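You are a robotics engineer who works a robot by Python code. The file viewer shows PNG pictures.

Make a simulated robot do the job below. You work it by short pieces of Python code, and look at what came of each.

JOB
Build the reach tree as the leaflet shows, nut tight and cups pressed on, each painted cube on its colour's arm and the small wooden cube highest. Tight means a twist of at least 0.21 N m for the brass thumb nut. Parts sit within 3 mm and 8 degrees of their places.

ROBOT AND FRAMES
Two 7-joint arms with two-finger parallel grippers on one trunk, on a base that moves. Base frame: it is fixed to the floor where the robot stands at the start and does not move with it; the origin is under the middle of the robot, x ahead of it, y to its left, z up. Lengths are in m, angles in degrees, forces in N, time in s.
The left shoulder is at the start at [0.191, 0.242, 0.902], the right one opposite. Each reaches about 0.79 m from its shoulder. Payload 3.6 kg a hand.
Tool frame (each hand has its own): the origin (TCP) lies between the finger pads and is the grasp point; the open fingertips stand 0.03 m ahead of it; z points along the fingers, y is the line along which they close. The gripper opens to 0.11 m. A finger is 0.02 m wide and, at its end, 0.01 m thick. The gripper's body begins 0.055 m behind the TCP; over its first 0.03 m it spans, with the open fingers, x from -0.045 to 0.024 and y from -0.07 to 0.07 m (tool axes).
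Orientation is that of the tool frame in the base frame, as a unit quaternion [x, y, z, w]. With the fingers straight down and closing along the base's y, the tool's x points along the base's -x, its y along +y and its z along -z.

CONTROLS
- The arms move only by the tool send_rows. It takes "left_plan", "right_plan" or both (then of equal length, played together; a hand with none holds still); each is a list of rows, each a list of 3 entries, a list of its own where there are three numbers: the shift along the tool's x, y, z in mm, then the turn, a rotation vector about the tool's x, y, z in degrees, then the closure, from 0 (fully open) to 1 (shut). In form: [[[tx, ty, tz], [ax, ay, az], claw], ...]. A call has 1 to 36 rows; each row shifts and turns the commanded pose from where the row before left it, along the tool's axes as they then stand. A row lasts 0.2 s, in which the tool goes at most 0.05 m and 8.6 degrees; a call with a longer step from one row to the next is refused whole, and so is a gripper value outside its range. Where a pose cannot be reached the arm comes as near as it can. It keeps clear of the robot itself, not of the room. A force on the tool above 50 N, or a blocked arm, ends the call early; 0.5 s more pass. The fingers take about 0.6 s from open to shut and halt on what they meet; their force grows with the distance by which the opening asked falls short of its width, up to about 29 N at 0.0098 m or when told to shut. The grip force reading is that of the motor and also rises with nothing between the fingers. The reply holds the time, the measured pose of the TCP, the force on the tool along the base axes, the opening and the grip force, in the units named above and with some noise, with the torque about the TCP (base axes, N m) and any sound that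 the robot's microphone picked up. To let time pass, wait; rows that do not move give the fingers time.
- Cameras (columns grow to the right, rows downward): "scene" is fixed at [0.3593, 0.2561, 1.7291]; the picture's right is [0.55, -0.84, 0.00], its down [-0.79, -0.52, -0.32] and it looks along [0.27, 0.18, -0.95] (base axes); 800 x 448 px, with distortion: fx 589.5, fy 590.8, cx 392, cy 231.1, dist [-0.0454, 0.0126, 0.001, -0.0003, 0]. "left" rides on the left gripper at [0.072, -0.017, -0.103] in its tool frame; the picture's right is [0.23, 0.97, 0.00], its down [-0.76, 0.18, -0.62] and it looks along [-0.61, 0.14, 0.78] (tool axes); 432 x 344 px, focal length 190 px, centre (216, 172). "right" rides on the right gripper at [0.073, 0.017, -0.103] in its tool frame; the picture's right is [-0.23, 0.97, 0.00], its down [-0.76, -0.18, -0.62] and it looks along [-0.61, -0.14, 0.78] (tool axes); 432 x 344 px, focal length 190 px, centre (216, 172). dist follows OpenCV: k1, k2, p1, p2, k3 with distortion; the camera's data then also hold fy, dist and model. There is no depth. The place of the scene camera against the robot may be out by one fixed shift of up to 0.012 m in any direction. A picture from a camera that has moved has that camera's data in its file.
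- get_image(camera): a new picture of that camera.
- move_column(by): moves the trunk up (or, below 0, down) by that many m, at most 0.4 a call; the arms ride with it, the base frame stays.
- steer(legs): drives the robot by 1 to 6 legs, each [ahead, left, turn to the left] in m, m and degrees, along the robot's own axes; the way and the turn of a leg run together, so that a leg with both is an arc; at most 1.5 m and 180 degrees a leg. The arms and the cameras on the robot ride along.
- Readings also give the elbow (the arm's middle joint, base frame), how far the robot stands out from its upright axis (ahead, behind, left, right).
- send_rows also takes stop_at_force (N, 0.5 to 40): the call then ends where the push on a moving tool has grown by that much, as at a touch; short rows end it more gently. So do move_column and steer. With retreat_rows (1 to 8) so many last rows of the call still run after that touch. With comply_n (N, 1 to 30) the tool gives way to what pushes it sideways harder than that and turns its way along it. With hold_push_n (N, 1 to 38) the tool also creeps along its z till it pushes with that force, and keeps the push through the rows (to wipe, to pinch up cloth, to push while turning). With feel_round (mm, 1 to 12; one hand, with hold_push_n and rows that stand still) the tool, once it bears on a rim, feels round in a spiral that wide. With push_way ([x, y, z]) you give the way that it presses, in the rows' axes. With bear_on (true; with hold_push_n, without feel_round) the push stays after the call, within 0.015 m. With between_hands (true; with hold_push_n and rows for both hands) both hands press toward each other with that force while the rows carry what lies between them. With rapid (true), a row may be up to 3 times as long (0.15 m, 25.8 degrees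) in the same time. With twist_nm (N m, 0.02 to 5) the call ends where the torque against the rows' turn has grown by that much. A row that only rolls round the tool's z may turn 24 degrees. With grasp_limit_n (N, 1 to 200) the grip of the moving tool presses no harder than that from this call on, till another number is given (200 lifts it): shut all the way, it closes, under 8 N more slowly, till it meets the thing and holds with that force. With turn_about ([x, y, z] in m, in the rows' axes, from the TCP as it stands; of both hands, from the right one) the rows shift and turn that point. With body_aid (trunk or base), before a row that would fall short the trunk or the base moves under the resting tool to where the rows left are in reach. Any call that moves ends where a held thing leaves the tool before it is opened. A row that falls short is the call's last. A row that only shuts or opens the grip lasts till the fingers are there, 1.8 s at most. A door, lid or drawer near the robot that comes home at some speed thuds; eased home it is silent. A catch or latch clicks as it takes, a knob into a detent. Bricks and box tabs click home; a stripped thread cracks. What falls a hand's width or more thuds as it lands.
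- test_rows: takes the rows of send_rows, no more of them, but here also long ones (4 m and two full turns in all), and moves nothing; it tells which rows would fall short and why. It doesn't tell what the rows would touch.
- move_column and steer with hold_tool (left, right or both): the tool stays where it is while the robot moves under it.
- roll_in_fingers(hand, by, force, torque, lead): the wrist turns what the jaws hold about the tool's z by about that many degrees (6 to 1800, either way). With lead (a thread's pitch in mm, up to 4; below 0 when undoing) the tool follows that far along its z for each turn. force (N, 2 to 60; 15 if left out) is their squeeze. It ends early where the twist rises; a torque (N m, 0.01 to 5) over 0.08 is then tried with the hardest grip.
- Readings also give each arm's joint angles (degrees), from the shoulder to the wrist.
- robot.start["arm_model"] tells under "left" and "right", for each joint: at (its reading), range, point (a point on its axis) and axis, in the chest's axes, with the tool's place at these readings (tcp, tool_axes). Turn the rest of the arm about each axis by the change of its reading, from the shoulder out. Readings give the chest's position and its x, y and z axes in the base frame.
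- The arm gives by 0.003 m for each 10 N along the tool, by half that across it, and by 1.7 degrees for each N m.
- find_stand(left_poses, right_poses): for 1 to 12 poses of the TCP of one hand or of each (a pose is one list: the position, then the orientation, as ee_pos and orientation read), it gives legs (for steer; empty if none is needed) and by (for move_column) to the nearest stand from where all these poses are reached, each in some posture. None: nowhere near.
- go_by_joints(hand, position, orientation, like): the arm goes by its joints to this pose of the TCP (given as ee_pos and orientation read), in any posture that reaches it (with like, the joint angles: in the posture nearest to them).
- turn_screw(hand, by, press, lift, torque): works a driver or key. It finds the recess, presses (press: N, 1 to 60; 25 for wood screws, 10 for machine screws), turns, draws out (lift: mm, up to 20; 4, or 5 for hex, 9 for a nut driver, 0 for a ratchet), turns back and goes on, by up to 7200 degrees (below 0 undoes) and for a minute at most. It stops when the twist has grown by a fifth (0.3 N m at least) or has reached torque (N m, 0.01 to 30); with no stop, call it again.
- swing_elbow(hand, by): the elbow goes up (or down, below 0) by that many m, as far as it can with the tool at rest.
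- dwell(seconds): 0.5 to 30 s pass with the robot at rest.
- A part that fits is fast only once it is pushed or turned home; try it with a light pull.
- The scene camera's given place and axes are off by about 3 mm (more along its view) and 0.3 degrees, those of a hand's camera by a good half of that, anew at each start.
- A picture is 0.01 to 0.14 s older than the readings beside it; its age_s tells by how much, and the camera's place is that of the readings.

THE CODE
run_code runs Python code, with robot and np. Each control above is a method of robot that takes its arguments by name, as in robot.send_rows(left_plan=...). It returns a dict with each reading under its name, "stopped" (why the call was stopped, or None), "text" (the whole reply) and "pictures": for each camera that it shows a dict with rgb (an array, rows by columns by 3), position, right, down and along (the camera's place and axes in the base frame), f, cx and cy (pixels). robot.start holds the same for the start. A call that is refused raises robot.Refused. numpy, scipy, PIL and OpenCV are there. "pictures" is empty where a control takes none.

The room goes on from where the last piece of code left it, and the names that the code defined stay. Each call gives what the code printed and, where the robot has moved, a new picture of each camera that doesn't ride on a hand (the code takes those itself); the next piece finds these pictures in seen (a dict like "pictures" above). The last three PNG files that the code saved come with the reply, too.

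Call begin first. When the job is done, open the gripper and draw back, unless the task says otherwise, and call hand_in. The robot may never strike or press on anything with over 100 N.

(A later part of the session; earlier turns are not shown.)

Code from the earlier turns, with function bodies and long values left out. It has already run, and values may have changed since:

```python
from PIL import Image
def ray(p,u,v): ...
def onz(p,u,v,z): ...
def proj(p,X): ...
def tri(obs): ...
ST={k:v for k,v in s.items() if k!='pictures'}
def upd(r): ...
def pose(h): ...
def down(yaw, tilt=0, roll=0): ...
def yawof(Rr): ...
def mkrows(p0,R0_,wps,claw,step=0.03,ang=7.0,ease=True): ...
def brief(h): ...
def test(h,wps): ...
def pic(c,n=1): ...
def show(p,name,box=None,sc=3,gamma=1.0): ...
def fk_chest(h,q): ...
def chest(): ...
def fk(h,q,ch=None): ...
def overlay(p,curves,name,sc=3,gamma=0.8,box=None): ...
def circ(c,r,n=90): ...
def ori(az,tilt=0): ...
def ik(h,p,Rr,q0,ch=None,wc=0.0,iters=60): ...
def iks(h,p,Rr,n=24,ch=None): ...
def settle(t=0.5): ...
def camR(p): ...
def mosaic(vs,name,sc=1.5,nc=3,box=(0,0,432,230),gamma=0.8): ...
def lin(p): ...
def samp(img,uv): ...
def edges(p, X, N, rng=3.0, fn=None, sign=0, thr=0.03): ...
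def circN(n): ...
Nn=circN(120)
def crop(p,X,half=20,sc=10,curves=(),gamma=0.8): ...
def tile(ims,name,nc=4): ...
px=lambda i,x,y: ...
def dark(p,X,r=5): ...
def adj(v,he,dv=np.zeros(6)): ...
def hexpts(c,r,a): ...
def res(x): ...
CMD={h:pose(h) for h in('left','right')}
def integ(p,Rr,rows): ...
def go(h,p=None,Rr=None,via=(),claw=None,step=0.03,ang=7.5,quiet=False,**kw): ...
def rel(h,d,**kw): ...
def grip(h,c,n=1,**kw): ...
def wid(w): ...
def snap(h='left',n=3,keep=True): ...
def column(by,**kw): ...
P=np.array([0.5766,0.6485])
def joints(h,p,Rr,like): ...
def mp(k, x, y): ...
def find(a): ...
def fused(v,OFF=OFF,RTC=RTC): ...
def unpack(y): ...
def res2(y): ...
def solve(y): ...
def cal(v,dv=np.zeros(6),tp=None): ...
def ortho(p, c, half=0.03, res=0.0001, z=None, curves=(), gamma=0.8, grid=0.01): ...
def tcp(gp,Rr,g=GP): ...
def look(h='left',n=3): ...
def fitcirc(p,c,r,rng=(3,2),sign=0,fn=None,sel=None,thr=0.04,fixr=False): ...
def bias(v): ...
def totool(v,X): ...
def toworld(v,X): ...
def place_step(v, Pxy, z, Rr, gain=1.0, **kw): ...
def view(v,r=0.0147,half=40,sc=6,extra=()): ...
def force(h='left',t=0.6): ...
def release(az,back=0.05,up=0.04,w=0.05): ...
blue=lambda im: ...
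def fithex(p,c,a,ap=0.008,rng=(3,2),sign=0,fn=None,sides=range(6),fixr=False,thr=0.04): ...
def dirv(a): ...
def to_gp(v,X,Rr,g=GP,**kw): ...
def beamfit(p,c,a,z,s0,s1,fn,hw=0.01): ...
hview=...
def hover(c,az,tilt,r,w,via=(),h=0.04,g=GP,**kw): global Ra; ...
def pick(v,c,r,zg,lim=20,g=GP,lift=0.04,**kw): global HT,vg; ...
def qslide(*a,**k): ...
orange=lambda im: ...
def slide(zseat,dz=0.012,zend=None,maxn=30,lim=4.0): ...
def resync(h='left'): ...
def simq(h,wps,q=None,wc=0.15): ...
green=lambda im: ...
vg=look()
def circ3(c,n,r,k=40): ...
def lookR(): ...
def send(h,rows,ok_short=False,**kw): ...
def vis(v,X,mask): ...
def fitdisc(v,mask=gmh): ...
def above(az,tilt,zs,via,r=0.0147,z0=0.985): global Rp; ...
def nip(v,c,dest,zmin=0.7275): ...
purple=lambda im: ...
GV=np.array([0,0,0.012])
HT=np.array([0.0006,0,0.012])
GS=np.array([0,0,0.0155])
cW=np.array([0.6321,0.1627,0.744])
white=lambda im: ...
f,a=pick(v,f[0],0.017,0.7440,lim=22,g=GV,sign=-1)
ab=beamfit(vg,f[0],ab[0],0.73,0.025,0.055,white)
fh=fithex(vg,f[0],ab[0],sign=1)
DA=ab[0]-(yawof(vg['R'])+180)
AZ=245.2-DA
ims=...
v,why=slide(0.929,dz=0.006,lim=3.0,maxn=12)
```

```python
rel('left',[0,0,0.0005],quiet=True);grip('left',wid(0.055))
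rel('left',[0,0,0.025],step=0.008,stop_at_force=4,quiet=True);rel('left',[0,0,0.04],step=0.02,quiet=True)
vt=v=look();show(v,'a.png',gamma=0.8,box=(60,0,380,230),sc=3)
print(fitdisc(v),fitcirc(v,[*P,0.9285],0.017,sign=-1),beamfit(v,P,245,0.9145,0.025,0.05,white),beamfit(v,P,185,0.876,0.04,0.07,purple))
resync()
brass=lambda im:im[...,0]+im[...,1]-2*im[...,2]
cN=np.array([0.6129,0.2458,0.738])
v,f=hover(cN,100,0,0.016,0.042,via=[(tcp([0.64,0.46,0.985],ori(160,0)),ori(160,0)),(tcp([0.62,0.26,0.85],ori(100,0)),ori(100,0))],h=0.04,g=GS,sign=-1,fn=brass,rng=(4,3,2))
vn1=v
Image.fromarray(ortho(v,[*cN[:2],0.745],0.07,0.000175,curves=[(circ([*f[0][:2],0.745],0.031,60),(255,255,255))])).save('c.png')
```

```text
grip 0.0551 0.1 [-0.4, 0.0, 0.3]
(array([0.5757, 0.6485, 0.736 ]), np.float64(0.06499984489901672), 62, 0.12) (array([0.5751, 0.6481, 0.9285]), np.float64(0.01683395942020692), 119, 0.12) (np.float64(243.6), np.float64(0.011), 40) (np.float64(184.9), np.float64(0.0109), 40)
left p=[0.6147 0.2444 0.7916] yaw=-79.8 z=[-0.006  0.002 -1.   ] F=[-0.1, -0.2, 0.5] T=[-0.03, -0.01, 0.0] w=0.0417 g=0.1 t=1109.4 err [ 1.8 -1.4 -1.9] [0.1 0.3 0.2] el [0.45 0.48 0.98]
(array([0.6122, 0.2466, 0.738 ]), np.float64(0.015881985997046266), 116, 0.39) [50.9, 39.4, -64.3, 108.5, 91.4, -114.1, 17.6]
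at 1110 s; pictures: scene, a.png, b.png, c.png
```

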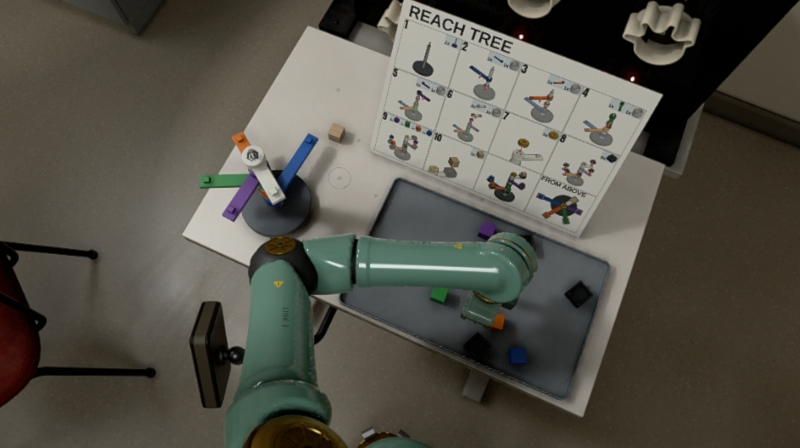

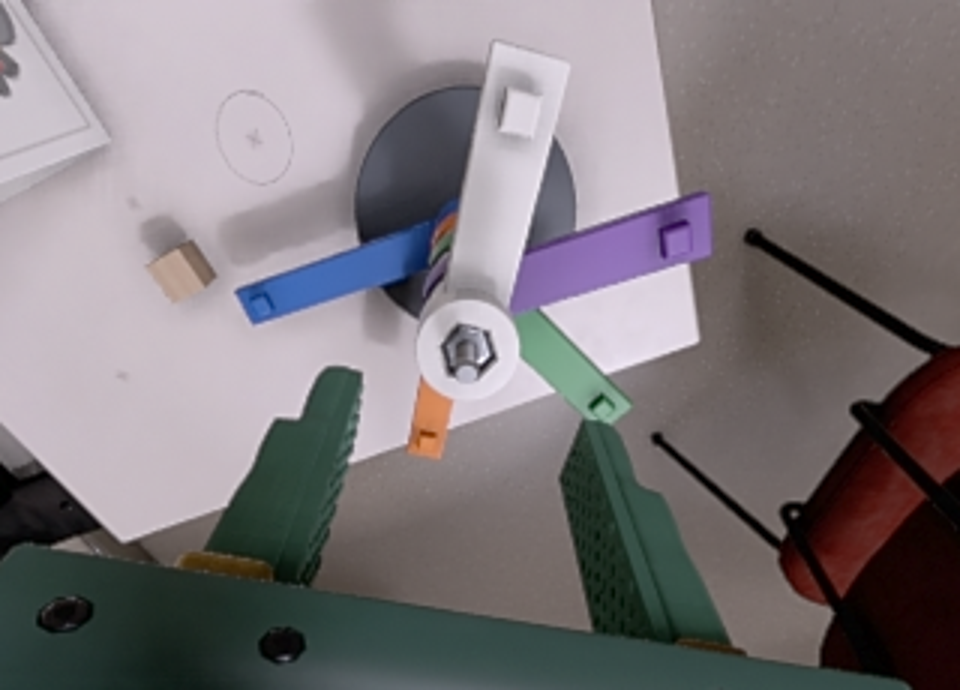

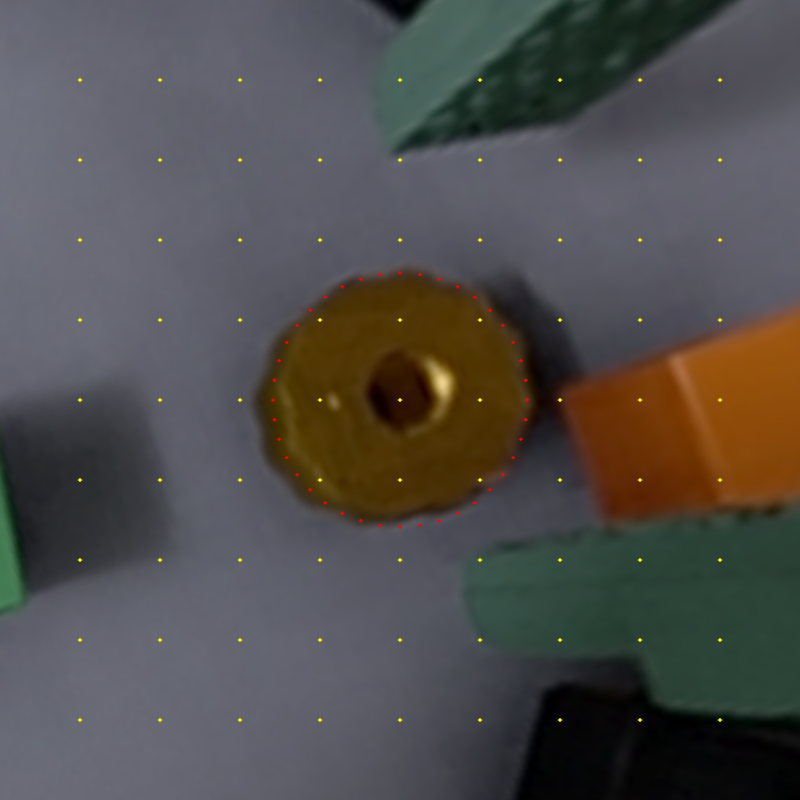

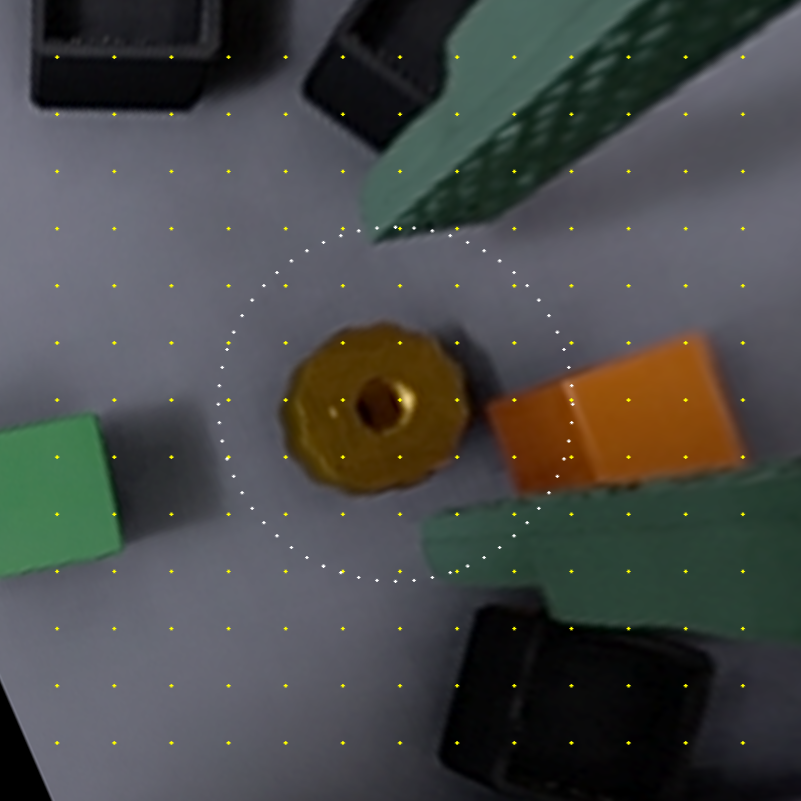

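```python
p0=CMD['left'][0].copy()
go('left',p0+[0.028,-0.066,0.0],step=0.02)
vn2=look()
go('left',p0+[0.0,0.03,0.0],step=0.02)
vn3=look()
cs=[crop(q,[0.6134,0.2457,0.738],25,12,gamma=0.6) for q in(vn1,vn2,vn3)];print([c[1] for c in cs]);tile([c[0] for c in cs],'a.png',3)
```

```text
left p=[0.6423 0.1803 0.7923] yaw=-79.8 z=[-0.005  0.004 -1.   ] F=[0.3, -0.5, 0.1] T=[0.02, 0.0, -0.01] w=0.0417 g=0.2 t=1111.4 err [ 1.4  0.5 -1.2] [0.2 0.3 0.2] el [0.49 0.42 0.98]
left p=[0.6119 0.2756 0.7921] yaw=-79.8 z=[-0.004  0.001 -1.   ] F=[0.3, 0.4, -0.3] T=[0.01, 0.02, 0.01] w=0.0417 g=0.0 t=1113.4 err [-1.  -0.2 -1.4] [0.1 0.2 0.2] el [0.43 0.5  0.99]
[(np.int64(190), np.int64(103)), (np.int64(190), np.int64(2)), (np.int64(179), np.int64(130))]
at 1114 s; pictures: scene, a.png
```

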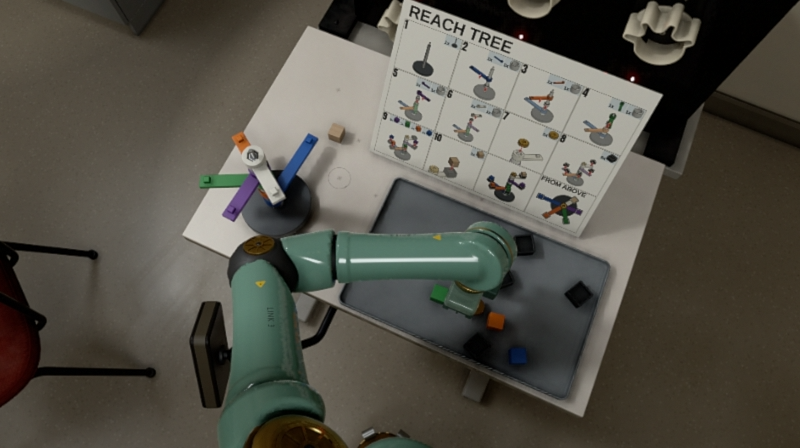

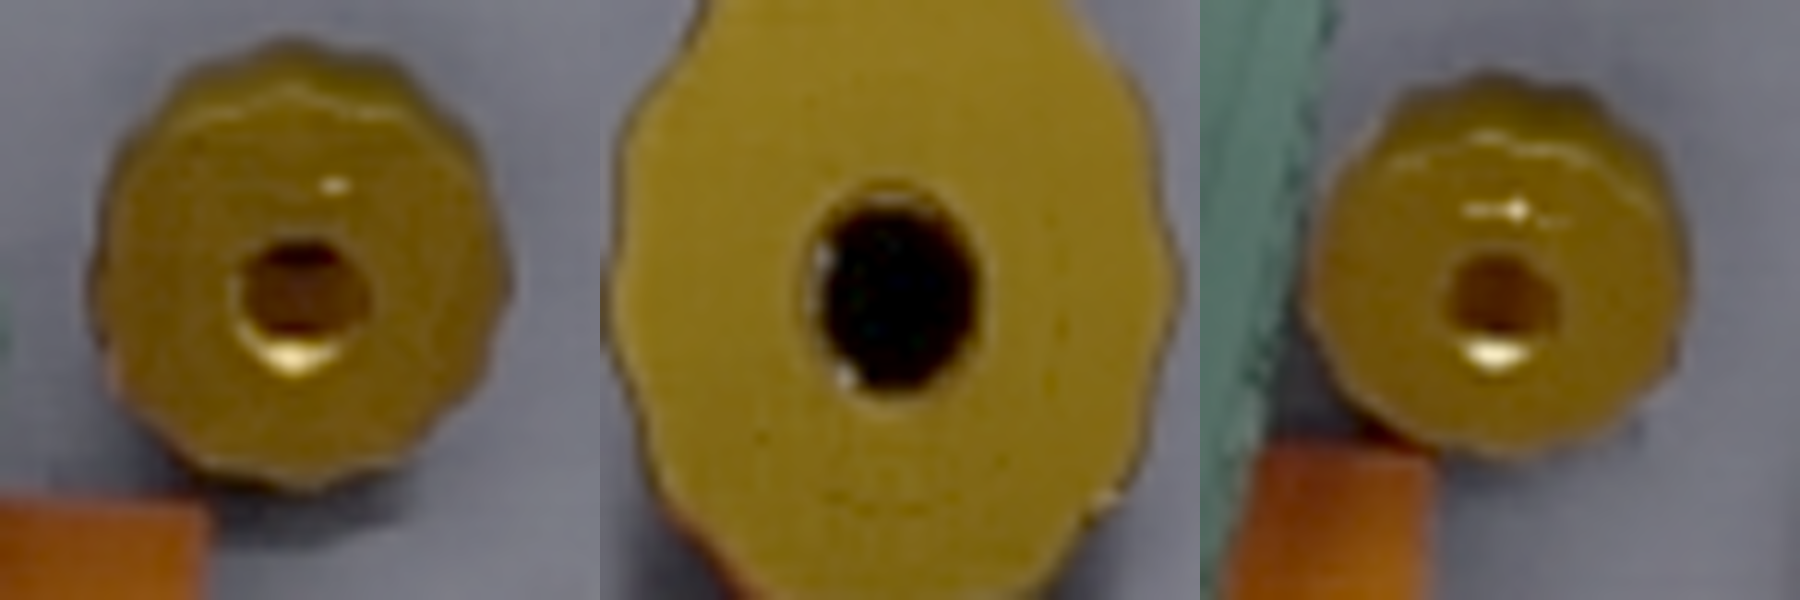

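```python
pxs=lambda i,x,y:(np.array(cs[i][1])+(np.array([x,y])+0.5)/12-0.5)
cN,e=tri([(vn1,*pxs(0,302,305)),(vn2,*pxs(1,295,293)),(vn3,*pxs(2,302,308))]);print(cN,e)
a_=onz(vn2,*pxs(1,10,292),cN[2]);b_=onz(vn2,*pxs(1,582,283),cN[2]);d=b_-a_;print(np.linalg.norm(d),np.degrees(np.arctan2(d[1],d[0])),(a_+b_)/2)
a_=onz(vn1,*pxs(0,292,90),cN[2]);b_=onz(vn1,*pxs(0,305,490),cN[2]);d=a_-b_;print(np.linalg.norm(d),np.degrees(np.arctan2(d[1],d[0])),(a_+b_)/2)
```

```text
[0.613  0.2461 0.7395] [0.1, 0.4, 0.3]
0.03090091920301658 24.087619742688695 [0.6126 0.2463 0.7395]
0.031383075499975155 114.87318704881443 [0.6128 0.2463 0.7395]
at 1114 s; pictures: none, as the robot has not moved
```

```python
GN=np.array([0,0,0.016])
Ra=ori(99.5,0)
go('left',p0,Ra,step=0.02);v=look()
f,a=pick(v,cN,0.0150,cN[2],lim=20,g=GN,sign=-1,fn=brass)
cg=crop(vg,cN,30,12,gamma=0.6);print(cg[1],toworld(vg,GN))
rel('left',[0,0,0.04],step=0.01)
v1=look();c1=crop(v1,toworld(v1,totool(vg,cN)),30,12,gamma=0.6);print(c1[1])
tile([cg[0],c1[0]],'a.png',2)
```

```text
left p=[0.6138 0.2447 0.7928] yaw=-80.3 z=[-0.005  0.004 -1.   ] F=[-1.1, 0.1, -0.4] T=[-0.02, 0.01, -0.01] w=0.0417 g=0.1 t=1114.9 err [ 0.9 -1.1 -0.7] [0.2 0.3 0.2] el [0.45 0.48 0.99]
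[0.6127 0.2469 0.7506]
at [0.612  0.2459 0.7396] [0.8 0.  0.5]
grip 0.0313 20.2 [0.1, 0.1, -0.5]
(array([0.6119, 0.2472, 0.7395]), np.float64(0.01567837782719181), 98, 0.26) HT [ 0.0011 -0.0002  0.0161]
(np.int64(186), np.int64(122)) [0.6122 0.2462 0.7396]
left p=[0.6127 0.2447 0.7954] yaw=-80.3 z=[-0.001 -0.002 -1.   ] F=[-0.8, 0.0, -0.1] T=[-0.02, -0.01, 0.0] w=0.0313 g=17.7 t=1122.8 err [ 0.4 -1.4 -1.5] [-0.1  0.1  0.2] el [0.45 0.48 0.99]
(np.int64(186), np.int64(122))
at 1123 s; pictures: scene, a.png
```

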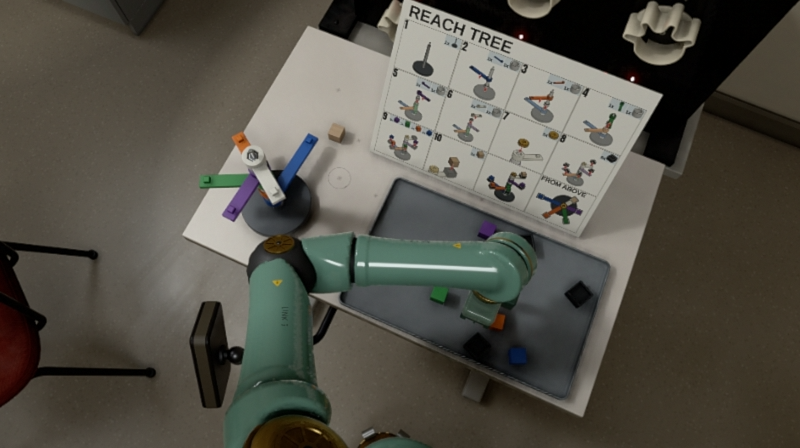

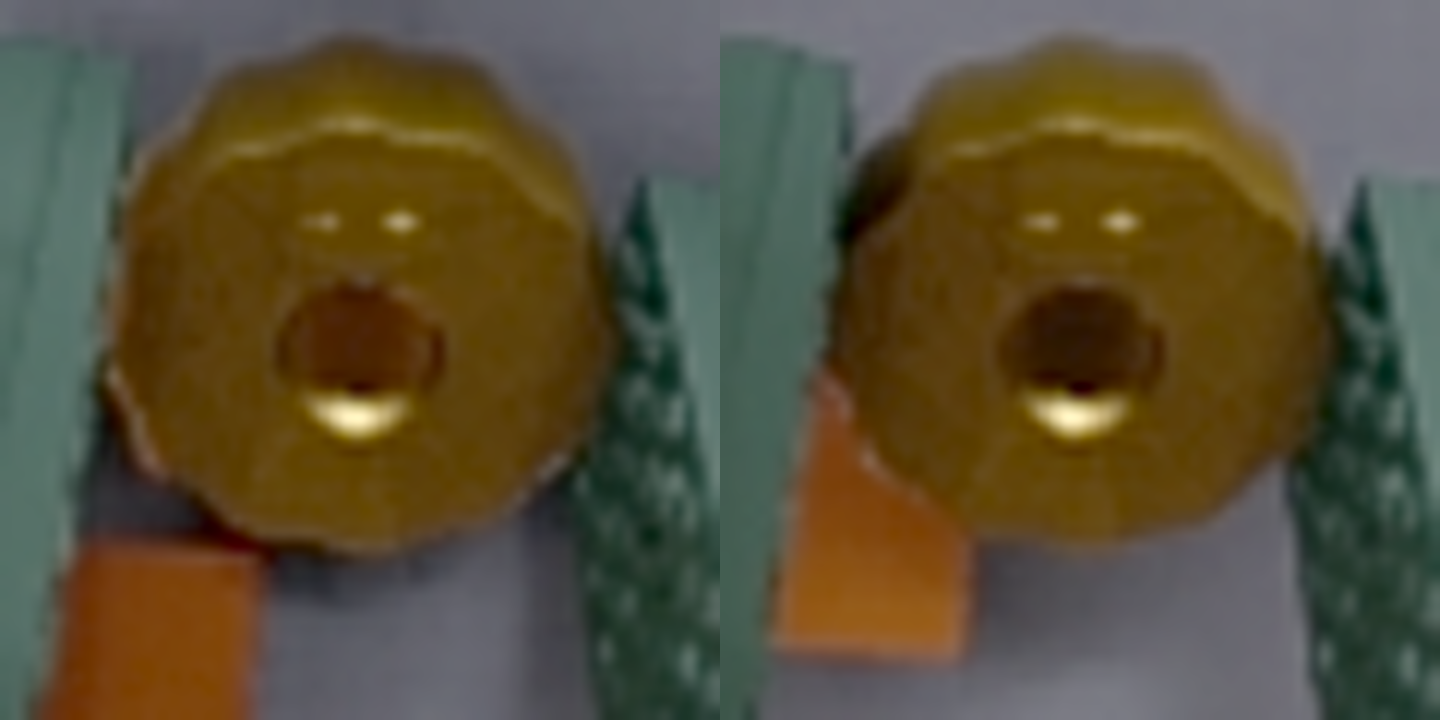

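```python
HT=totool(vg,onz(vg,186+361.5/12-.5,122+357.5/12-.5,0.7395));print(HT)
Rp=ori(295,0)
wps=[(tcp([0.63,0.38,0.82],ori(150,0),HT),ori(150,0)),(tcp([0.65,0.47,0.97],ori(240,0),HT),ori(240,0)),(tcp([0.64,0.54,0.99],Rp,HT),Rp),(tcp([*P,0.985],Rp,HT),Rp)]
t=test('left',wps+[(tcp([*P,0.955],ori(a,0),HT),ori(a,0)) for a in(200,100,0)]);print(t);assert 'every' in t
go('left',*wps[-1],via=wps[:-1],step=0.018,ang=4.5)
v=look();print(v['q'],toworld(v,HT),fitdisc(v),fitcirc(v,[*P,0.9285],0.017,sign=-1,sel=Nn@dirv(295)>-0.3))
tile([view(v,0.0155,60,10)],'a.png',1)
```

```text
[0.0001 0.0003 0.0161]
every row is in reach
left p=[0.5762 0.6461 0.9977] yaw=114.9 z=[-0.007  0.004 -1.   ] F=[-0.5, -0.1, -1.4] T=[0.0, 0.02, 0.01] w=0.0313 g=17.5 t=1135.3 err [-0.7 -2.7 -3.4] [ 0.2  0.4 -0.1] el [0.29 0.62 1.17]
[95.3, 91.3, -83.0, 90.9, 127.7, -114.4, 152.4] [0.5767 0.6466 0.9821] (array([0.5772, 0.6469, 0.736 ]), np.float64(0.0649999273004456), 66, 0.14) (array([0.5771, 0.6463, 0.9285]), np.float64(0.016485573228062187), 62, 0.08)
at 1136 s; pictures: scene, a.png
```

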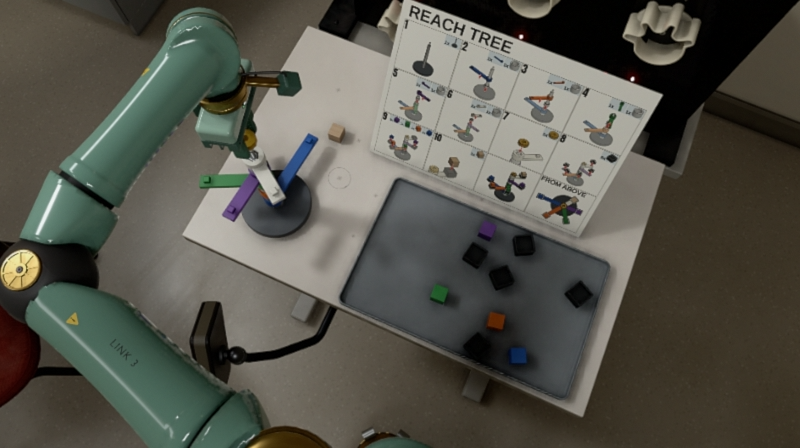

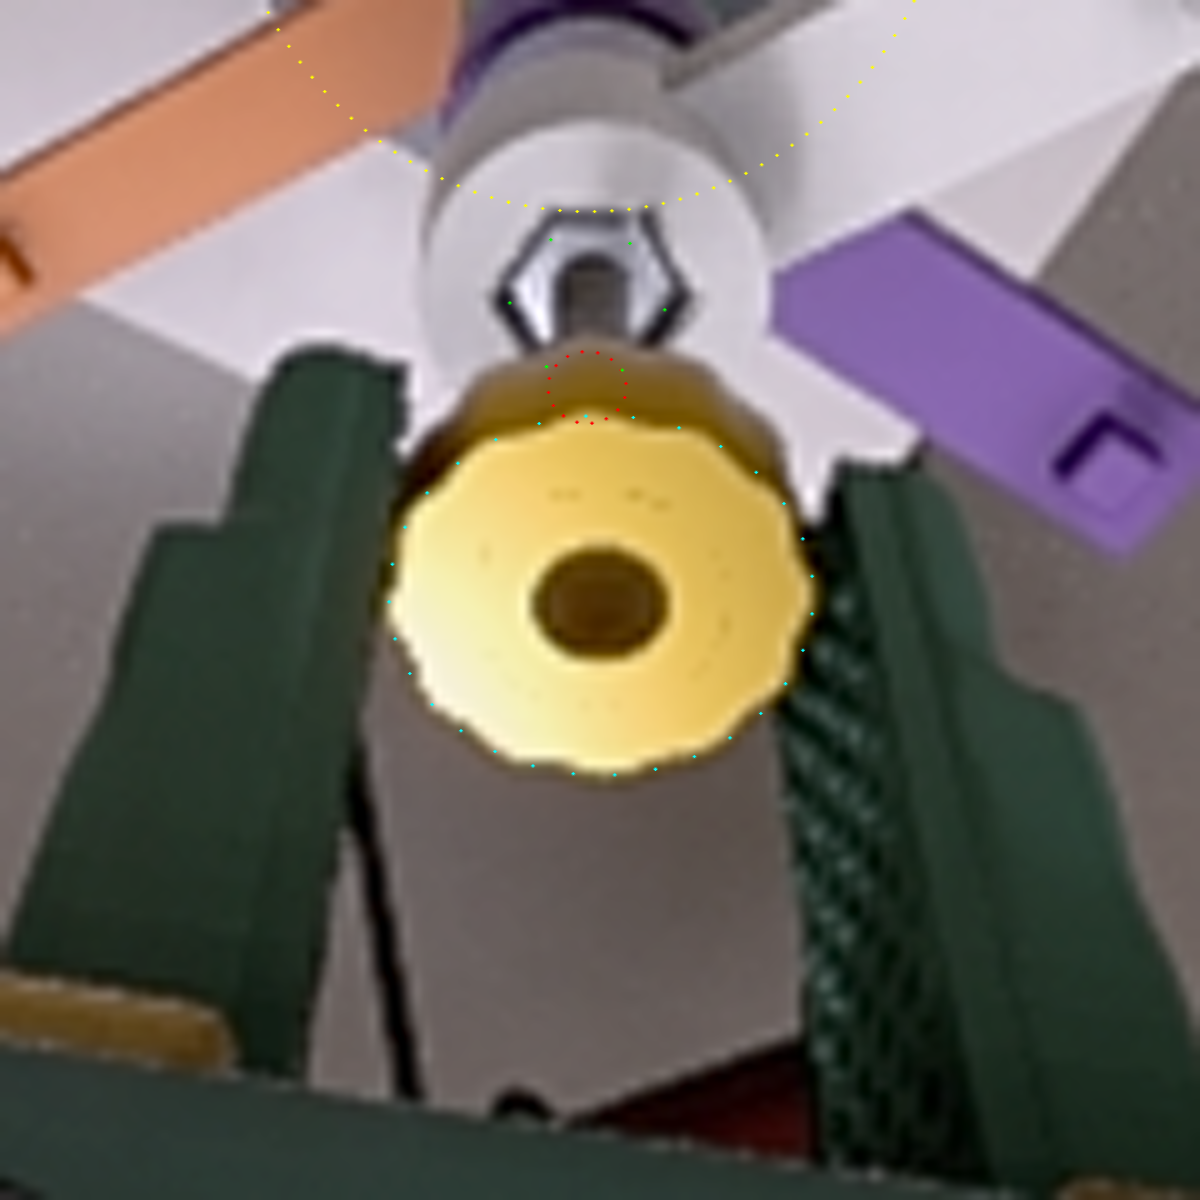

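```python
def relpost(v):
    d=fitdisc(v);c=toworld(v,HT);return d[0][:2]-c[:2],c[2],d[2]
for z in(0.970,0.963):
    d,zc,n=relpost(v);rel('left',np.r_[d*0.8,z-zc],quiet=True,step=0.003,stop_at_force=2.5);v=look();print(relpost(v))
d,zc,n=relpost(v);rel('left',np.r_[d*0.7,0],quiet=True)
r=rel('left',[0,0,-0.012],quiet=True,step=0.001,stop_at_force=3)
v=look();print(relpost(v),force(),ST['left_ft_torque'])
tile([view(v,0.0155,60,8)],'a.png',1)
```

```text
(array([-0.001 ,  0.0003]), np.float64(0.972601839104832), 74)
(array([ 0.0005, -0.0009]), np.float64(0.9628796829367006), 69)
  >> stopped in row 8 (left hand): the force on the tool changed by as much as was asked;  []
(array([0.0001, 0.0003]), np.float64(0.9586196740102823), 69) [ 0.7  0.6 -0.5] [-0.01, 0.02, -0.04]
at 1143 s; pictures: scene, a.png
```

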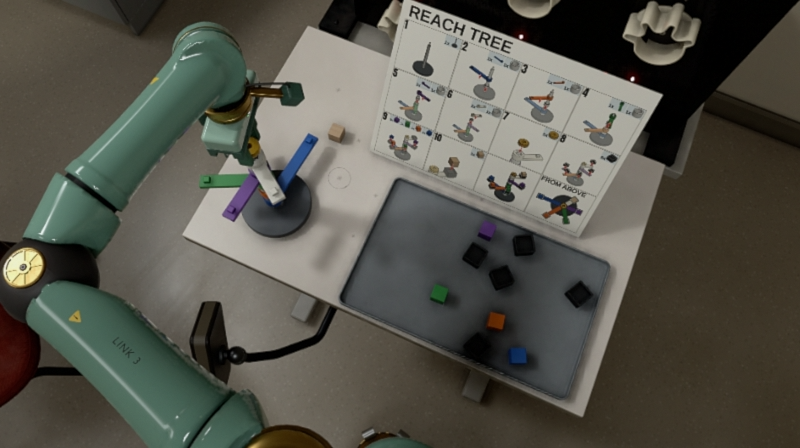

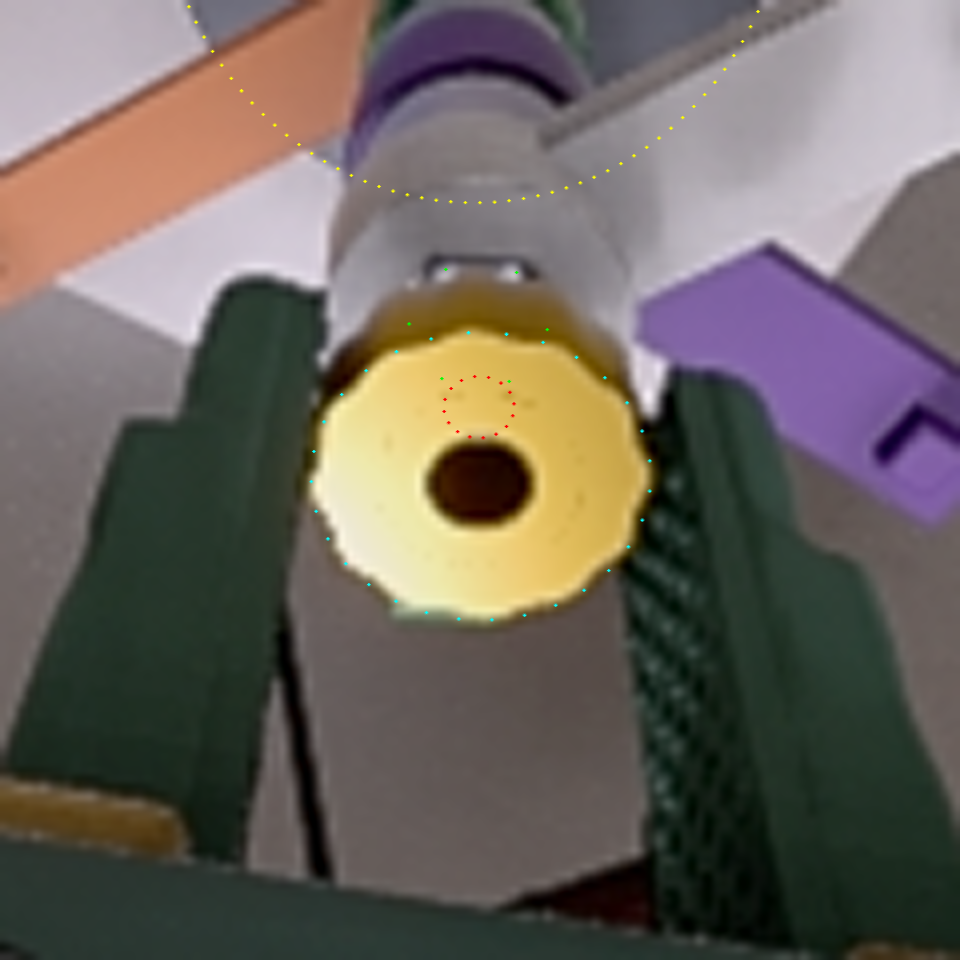

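```python
z0=toworld(v,HT)[2]
for k in range(3):
    r=send('left',[[[0,0,0],[0,0,0],1.0]]*2+[[[0,0,0],[0,0,9.0],1.0]]*10,hold_push_n=4,twist_nm=0.15)
    print(brief('left'),ST['left_joint angles'][-1])
    v=look();print(relpost(v),ST['left_wrist_force'],ST['left_ft_torque'])
    if r['stopped']:break
tile([view(v,0.0155,60,8)],'a.png',1)
```

```text
resync [  0.1  -0.1 -11.8]
left p=[0.5769 0.6485 0.9635] yaw=24.7 z=[ 0.004  0.001 -1.   ] F=[3.4, 1.8, 1.8] T=[-0.02, -0.06, 0.05] w=0.0313 g=18.1 t=1146.2 56.9
(array([-0.0002, -0.0008]), np.float64(0.9472166016665554), 42) [2.5, 1.1, 1.4] [0.05, -0.04, 0.03]
  resync [-0.8 -0.6 -0.6]
left p=[0.5761 0.6479 0.9629] yaw=-65.1 z=[ 0.003  0.001 -1.   ] F=[4.1, -0.7, 3.3] T=[0.01, -0.01, 0.08] w=0.0313 g=17.9 t=1149.5 -33.0
(array([-0.0004, -0.    ]), np.float64(0.9467185727521451), 62) [3.3, -0.2, 3.8] [0.01, 0.02, -0.02]
  resync [0.6 0.8 0. ]
left p=[0.5767 0.6487 0.9629] yaw=-155.2 z=[-0.     0.002 -1.   ] F=[-0.2, 1.0, 1.6] T=[-0.01, 0.0, 0.0] w=0.0313 g=17.4 t=1152.8 -122.9
(array([0.0001, 0.0003]), np.float64(0.94681719650141), 74) [-0.8, 0.7, 2.1] [-0.04, 0.03, -0.02]
at 1153 s; pictures: scene, a.png
```

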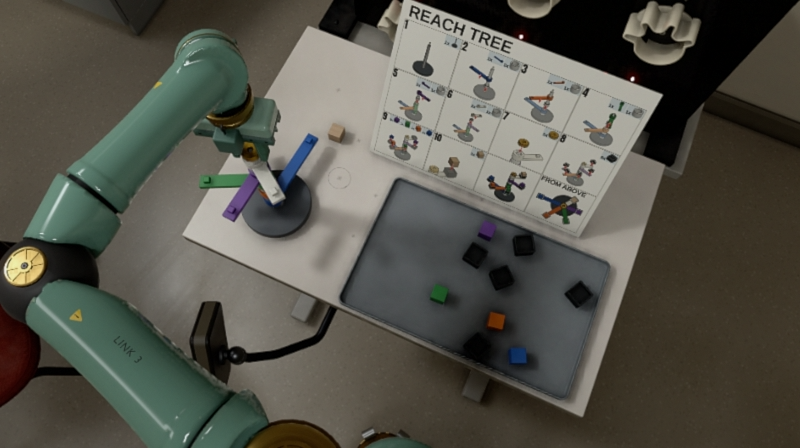

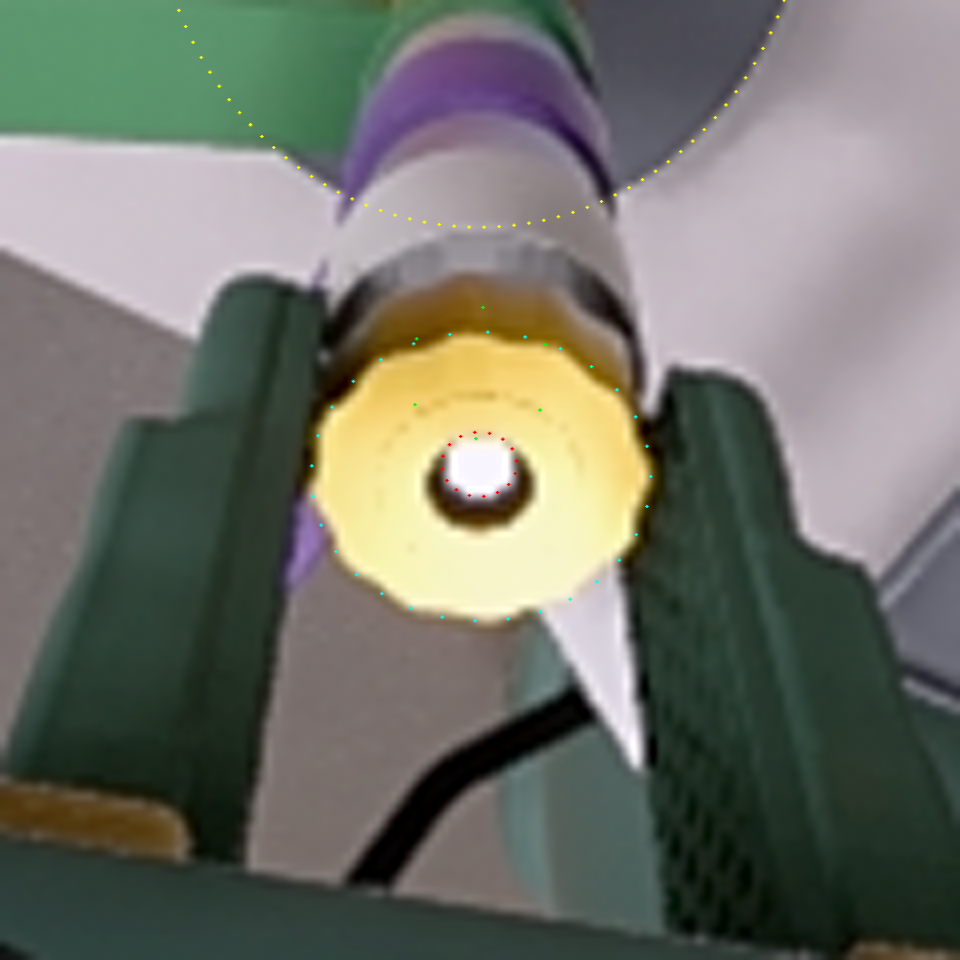

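```python
r=rel('left',[0,0,0.003],step=0.0005,stop_at_force=5,quiet=True);print('pull',force(),pose('left')[0])
rel('left',[0,0,-0.0008],quiet=True);print(force())
def rewind(az):
    grip('left',wid(0.043))
    p,Rr=CMD['left'];a0=(yawof(Rr)+180)%360
    wps=[(p,ori(a,0)) for a in np.linspace(a0,az,4)[1:]]
    go('left',*wps[-1],via=wps[:-1],ang=8,quiet=True)
    v=look();d=fitdisc(v)[0][:2]-toworld(v,GN)[:2]
    rel('left',np.r_[d*0.8,0.9468-toworld(v,GN)[2]],quiet=True);v=look()
    print('rewound',fitdisc(v)[0][:2]-toworld(v,GN)[:2],toworld(v,GN),ST['left_joint angles'][-1]);return v
v=rewind(295)
tile([view(v,0.0155,60,8)],'a.png',1)
```

```text
>> stopped in row 7 (left hand): the force on the tool changed by as much as was asked;  []
pull [-2.  -1.2 -2.8] [0.5768 0.6487 0.9629]
[-0.3  0.   0.4]
grip 0.0432 0.0 [0.2, 0.0, 0.3]
rewound [-0.0001 -0.0003] [0.5772 0.6476 0.9465] 146.9
at 1167 s; pictures: scene, a.png
```

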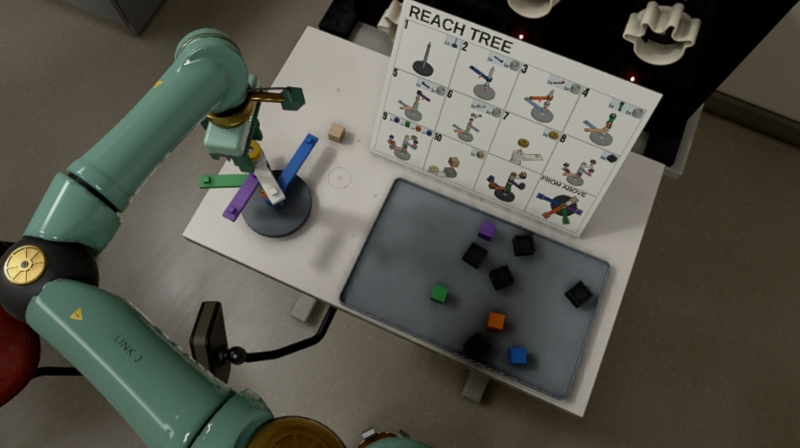

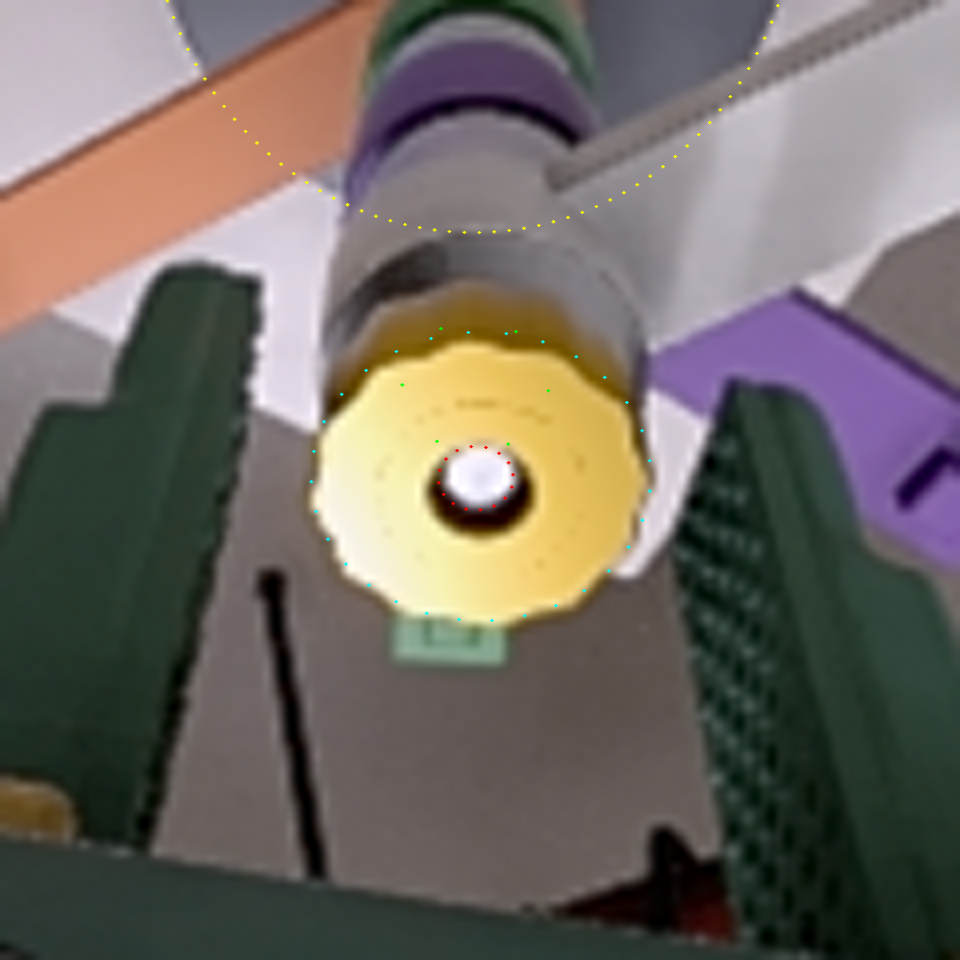

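```python
def stroke(tw=0.13,deg=270,per=7.5):
    grip('left',1,grasp_limit_n=25)
    n=int(round(deg/per))
    r=send('left',[[[0,0,per*1.25/360],[0,0,per],1.0]]*n,twist_nm=tw)
    print(brief('left'),ST['left_joint angles'][-1]);settle(0.6);print(ST['left_wrist_force'],ST['left_ft_torque'])
    return r['stopped']
for k in range(4):
    st=stroke()
    if st:break
    v=rewind(295)
v=look();print(relpost(v),fitdisc(v))
tile([view(v,0.0155,60,8)],'a.png',1)
```

```text
grip 0.0314 23.1 [-2.4, -1.5, 1.1]
left p=[0.5765 0.6472 0.9617] yaw=-154.8 z=[-0.001 -0.004 -1.   ] F=[-2.4, -0.4, -0.5] T=[0.0, 0.01, 0.07] w=0.0314 g=23.2 t=1175.8 -123.4
[-2.7, -0.4, -0.1] [0.02, 0.01, 0.01]
grip 0.0431 0.0 [0.8, -0.1, -0.3]
rewound [-0.0003  0.0007] [0.5765 0.6483 0.9473] 146.7
grip 0.0312 23.1 [-1.3, -1.2, -0.2]
left p=[0.5777 0.6477 0.9629] yaw=-155.0 z=[ 0.  0. -1.] F=[0.8, -2.3, -0.9] T=[0.01, -0.09, -0.04] w=0.0312 g=22.3 t=1195.6 -123.9
[1.7, -2.0, 0.3] [-0.02, -0.08, -0.02]
grip 0.0433 0.1 [0.3, -0.6, 0.2]
rewound [-0.0002  0.0001] [0.5775 0.6479 0.9464] 146.1
grip 0.0313 23.0 [-1.5, -0.3, 1.0]
left p=[0.5777 0.6484 0.9628] yaw=-155.0 z=[-0.002 -0.    -1.   ] F=[-0.6, -2.9, 0.2] T=[-0.01, 0.03, 0.03] w=0.0313 g=22.9 t=1215.1 -124.1
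[-1.1, -3.1, 0.3] [0.02, 0.05, 0.06]
grip 0.0431 0.0 [0.5, 0.1, 0.2]
rewound [ 0.0007 -0.0002] [0.5764 0.6485 0.947 ] 145.4
grip 0.0311 23.1 [1.4, 1.2, 1.5]
left p=[0.5755 0.6474 0.9613] yaw=-154.7 z=[ 0.002 -0.002 -1.   ] F=[1.5, 1.8, 0.3] T=[-0.05, -0.05, 0.06] w=0.0311 g=22.8 t=1235.1 -124.2
[0.2, 2.6, 0.1] [-0.02, -0.01, -0.05]
grip 0.0434 0.0 [-0.4, -0.9, -0.2]
rewound [0.0001 0.0008] [0.576  0.6472 0.9472] 144.7
(array([0.0004, 0.0009]), np.float64(0.9471516476156975), 73) (array([0.5761, 0.6479, 0.736 ]), np.float64(0.06499990680335448), 73, 0.14)
at 1247 s; pictures: scene, a.png
```

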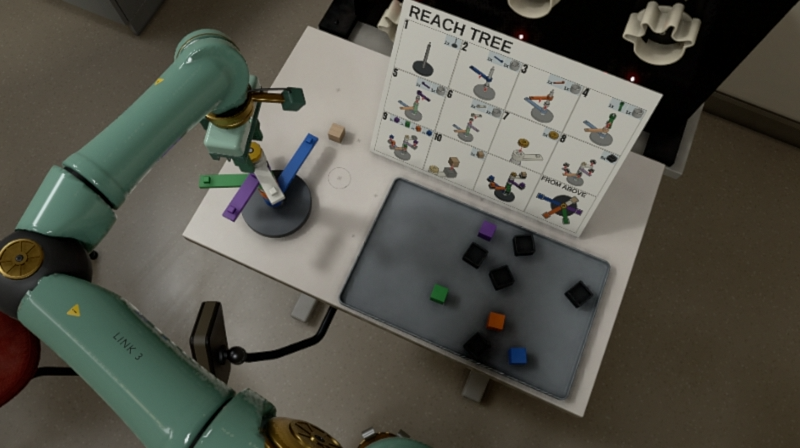

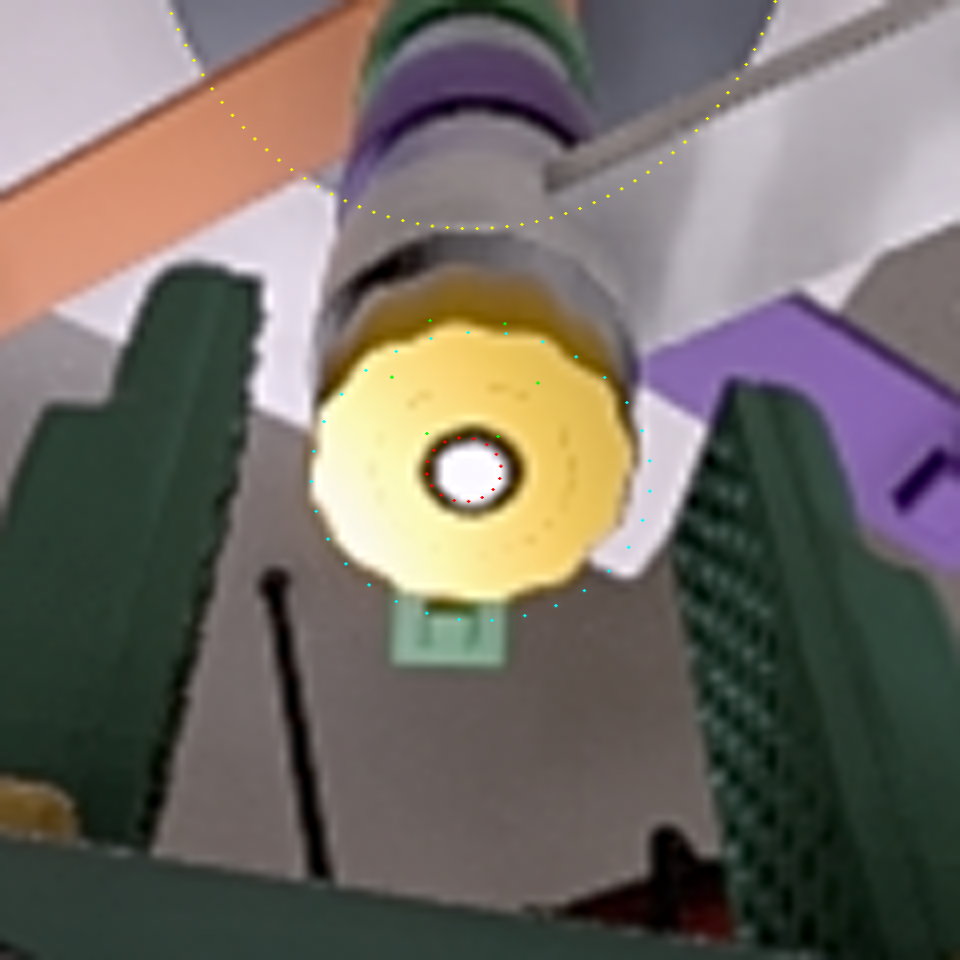

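```python
def rewind(az,z=0.9455):
    grip('left',wid(0.043))
    p,Rr=CMD['left'];a0=(yawof(Rr)+180)%360
    wps=[(p,ori(a,0)) for a in np.linspace(a0,az,4)[1:]]
    go('left',*wps[-1],via=wps[:-1],ang=8,quiet=True)
    v=look();d=fitdisc(v)[0][:2]-toworld(v,GN)[:2]
    rel('left',np.r_[d*0.8,z-toworld(v,GN)[2]],quiet=True);v=look()
    print('rewound',fitdisc(v)[0][:2]-toworld(v,GN)[:2],toworld(v,GN),ST['left_joint angles'][-1]);return v
ims=[]
for k in range(3):
    st=stroke()
    if st:break
    v=rewind(295);ims.append(view(v,0.0155,45,8))
v=look();print(relpost(v),fitdisc(v));ims.append(view(v,0.0155,45,8))
tile(ims,'a.png',2)
```

```text
grip 0.0311 22.5 [0.3, -1.4, 1.0]
  >> stopped in row 23 (left hand): the torque grew by the amount asked; the commanded pose is now the measured one []
left p=[0.5772 0.6482 0.9638] yaw=-46.5 z=[ 0.002 -0.001 -1.   ] F=[-1.1, 0.1, 0.6] T=[0.0, -0.03, -0.02] w=0.0305 g=20.7 t=1255.4 -16.0
[-1.6, -0.2, 1.3] [0.02, -0.02, 0.0]
(array([-0.0006,  0.0002]), np.float64(0.9474591453237615), 66) (array([0.577 , 0.6489, 0.736 ]), np.float64(0.06499981729659282), 66, 0.1)
at 1256 s; pictures: scene, a.png
```

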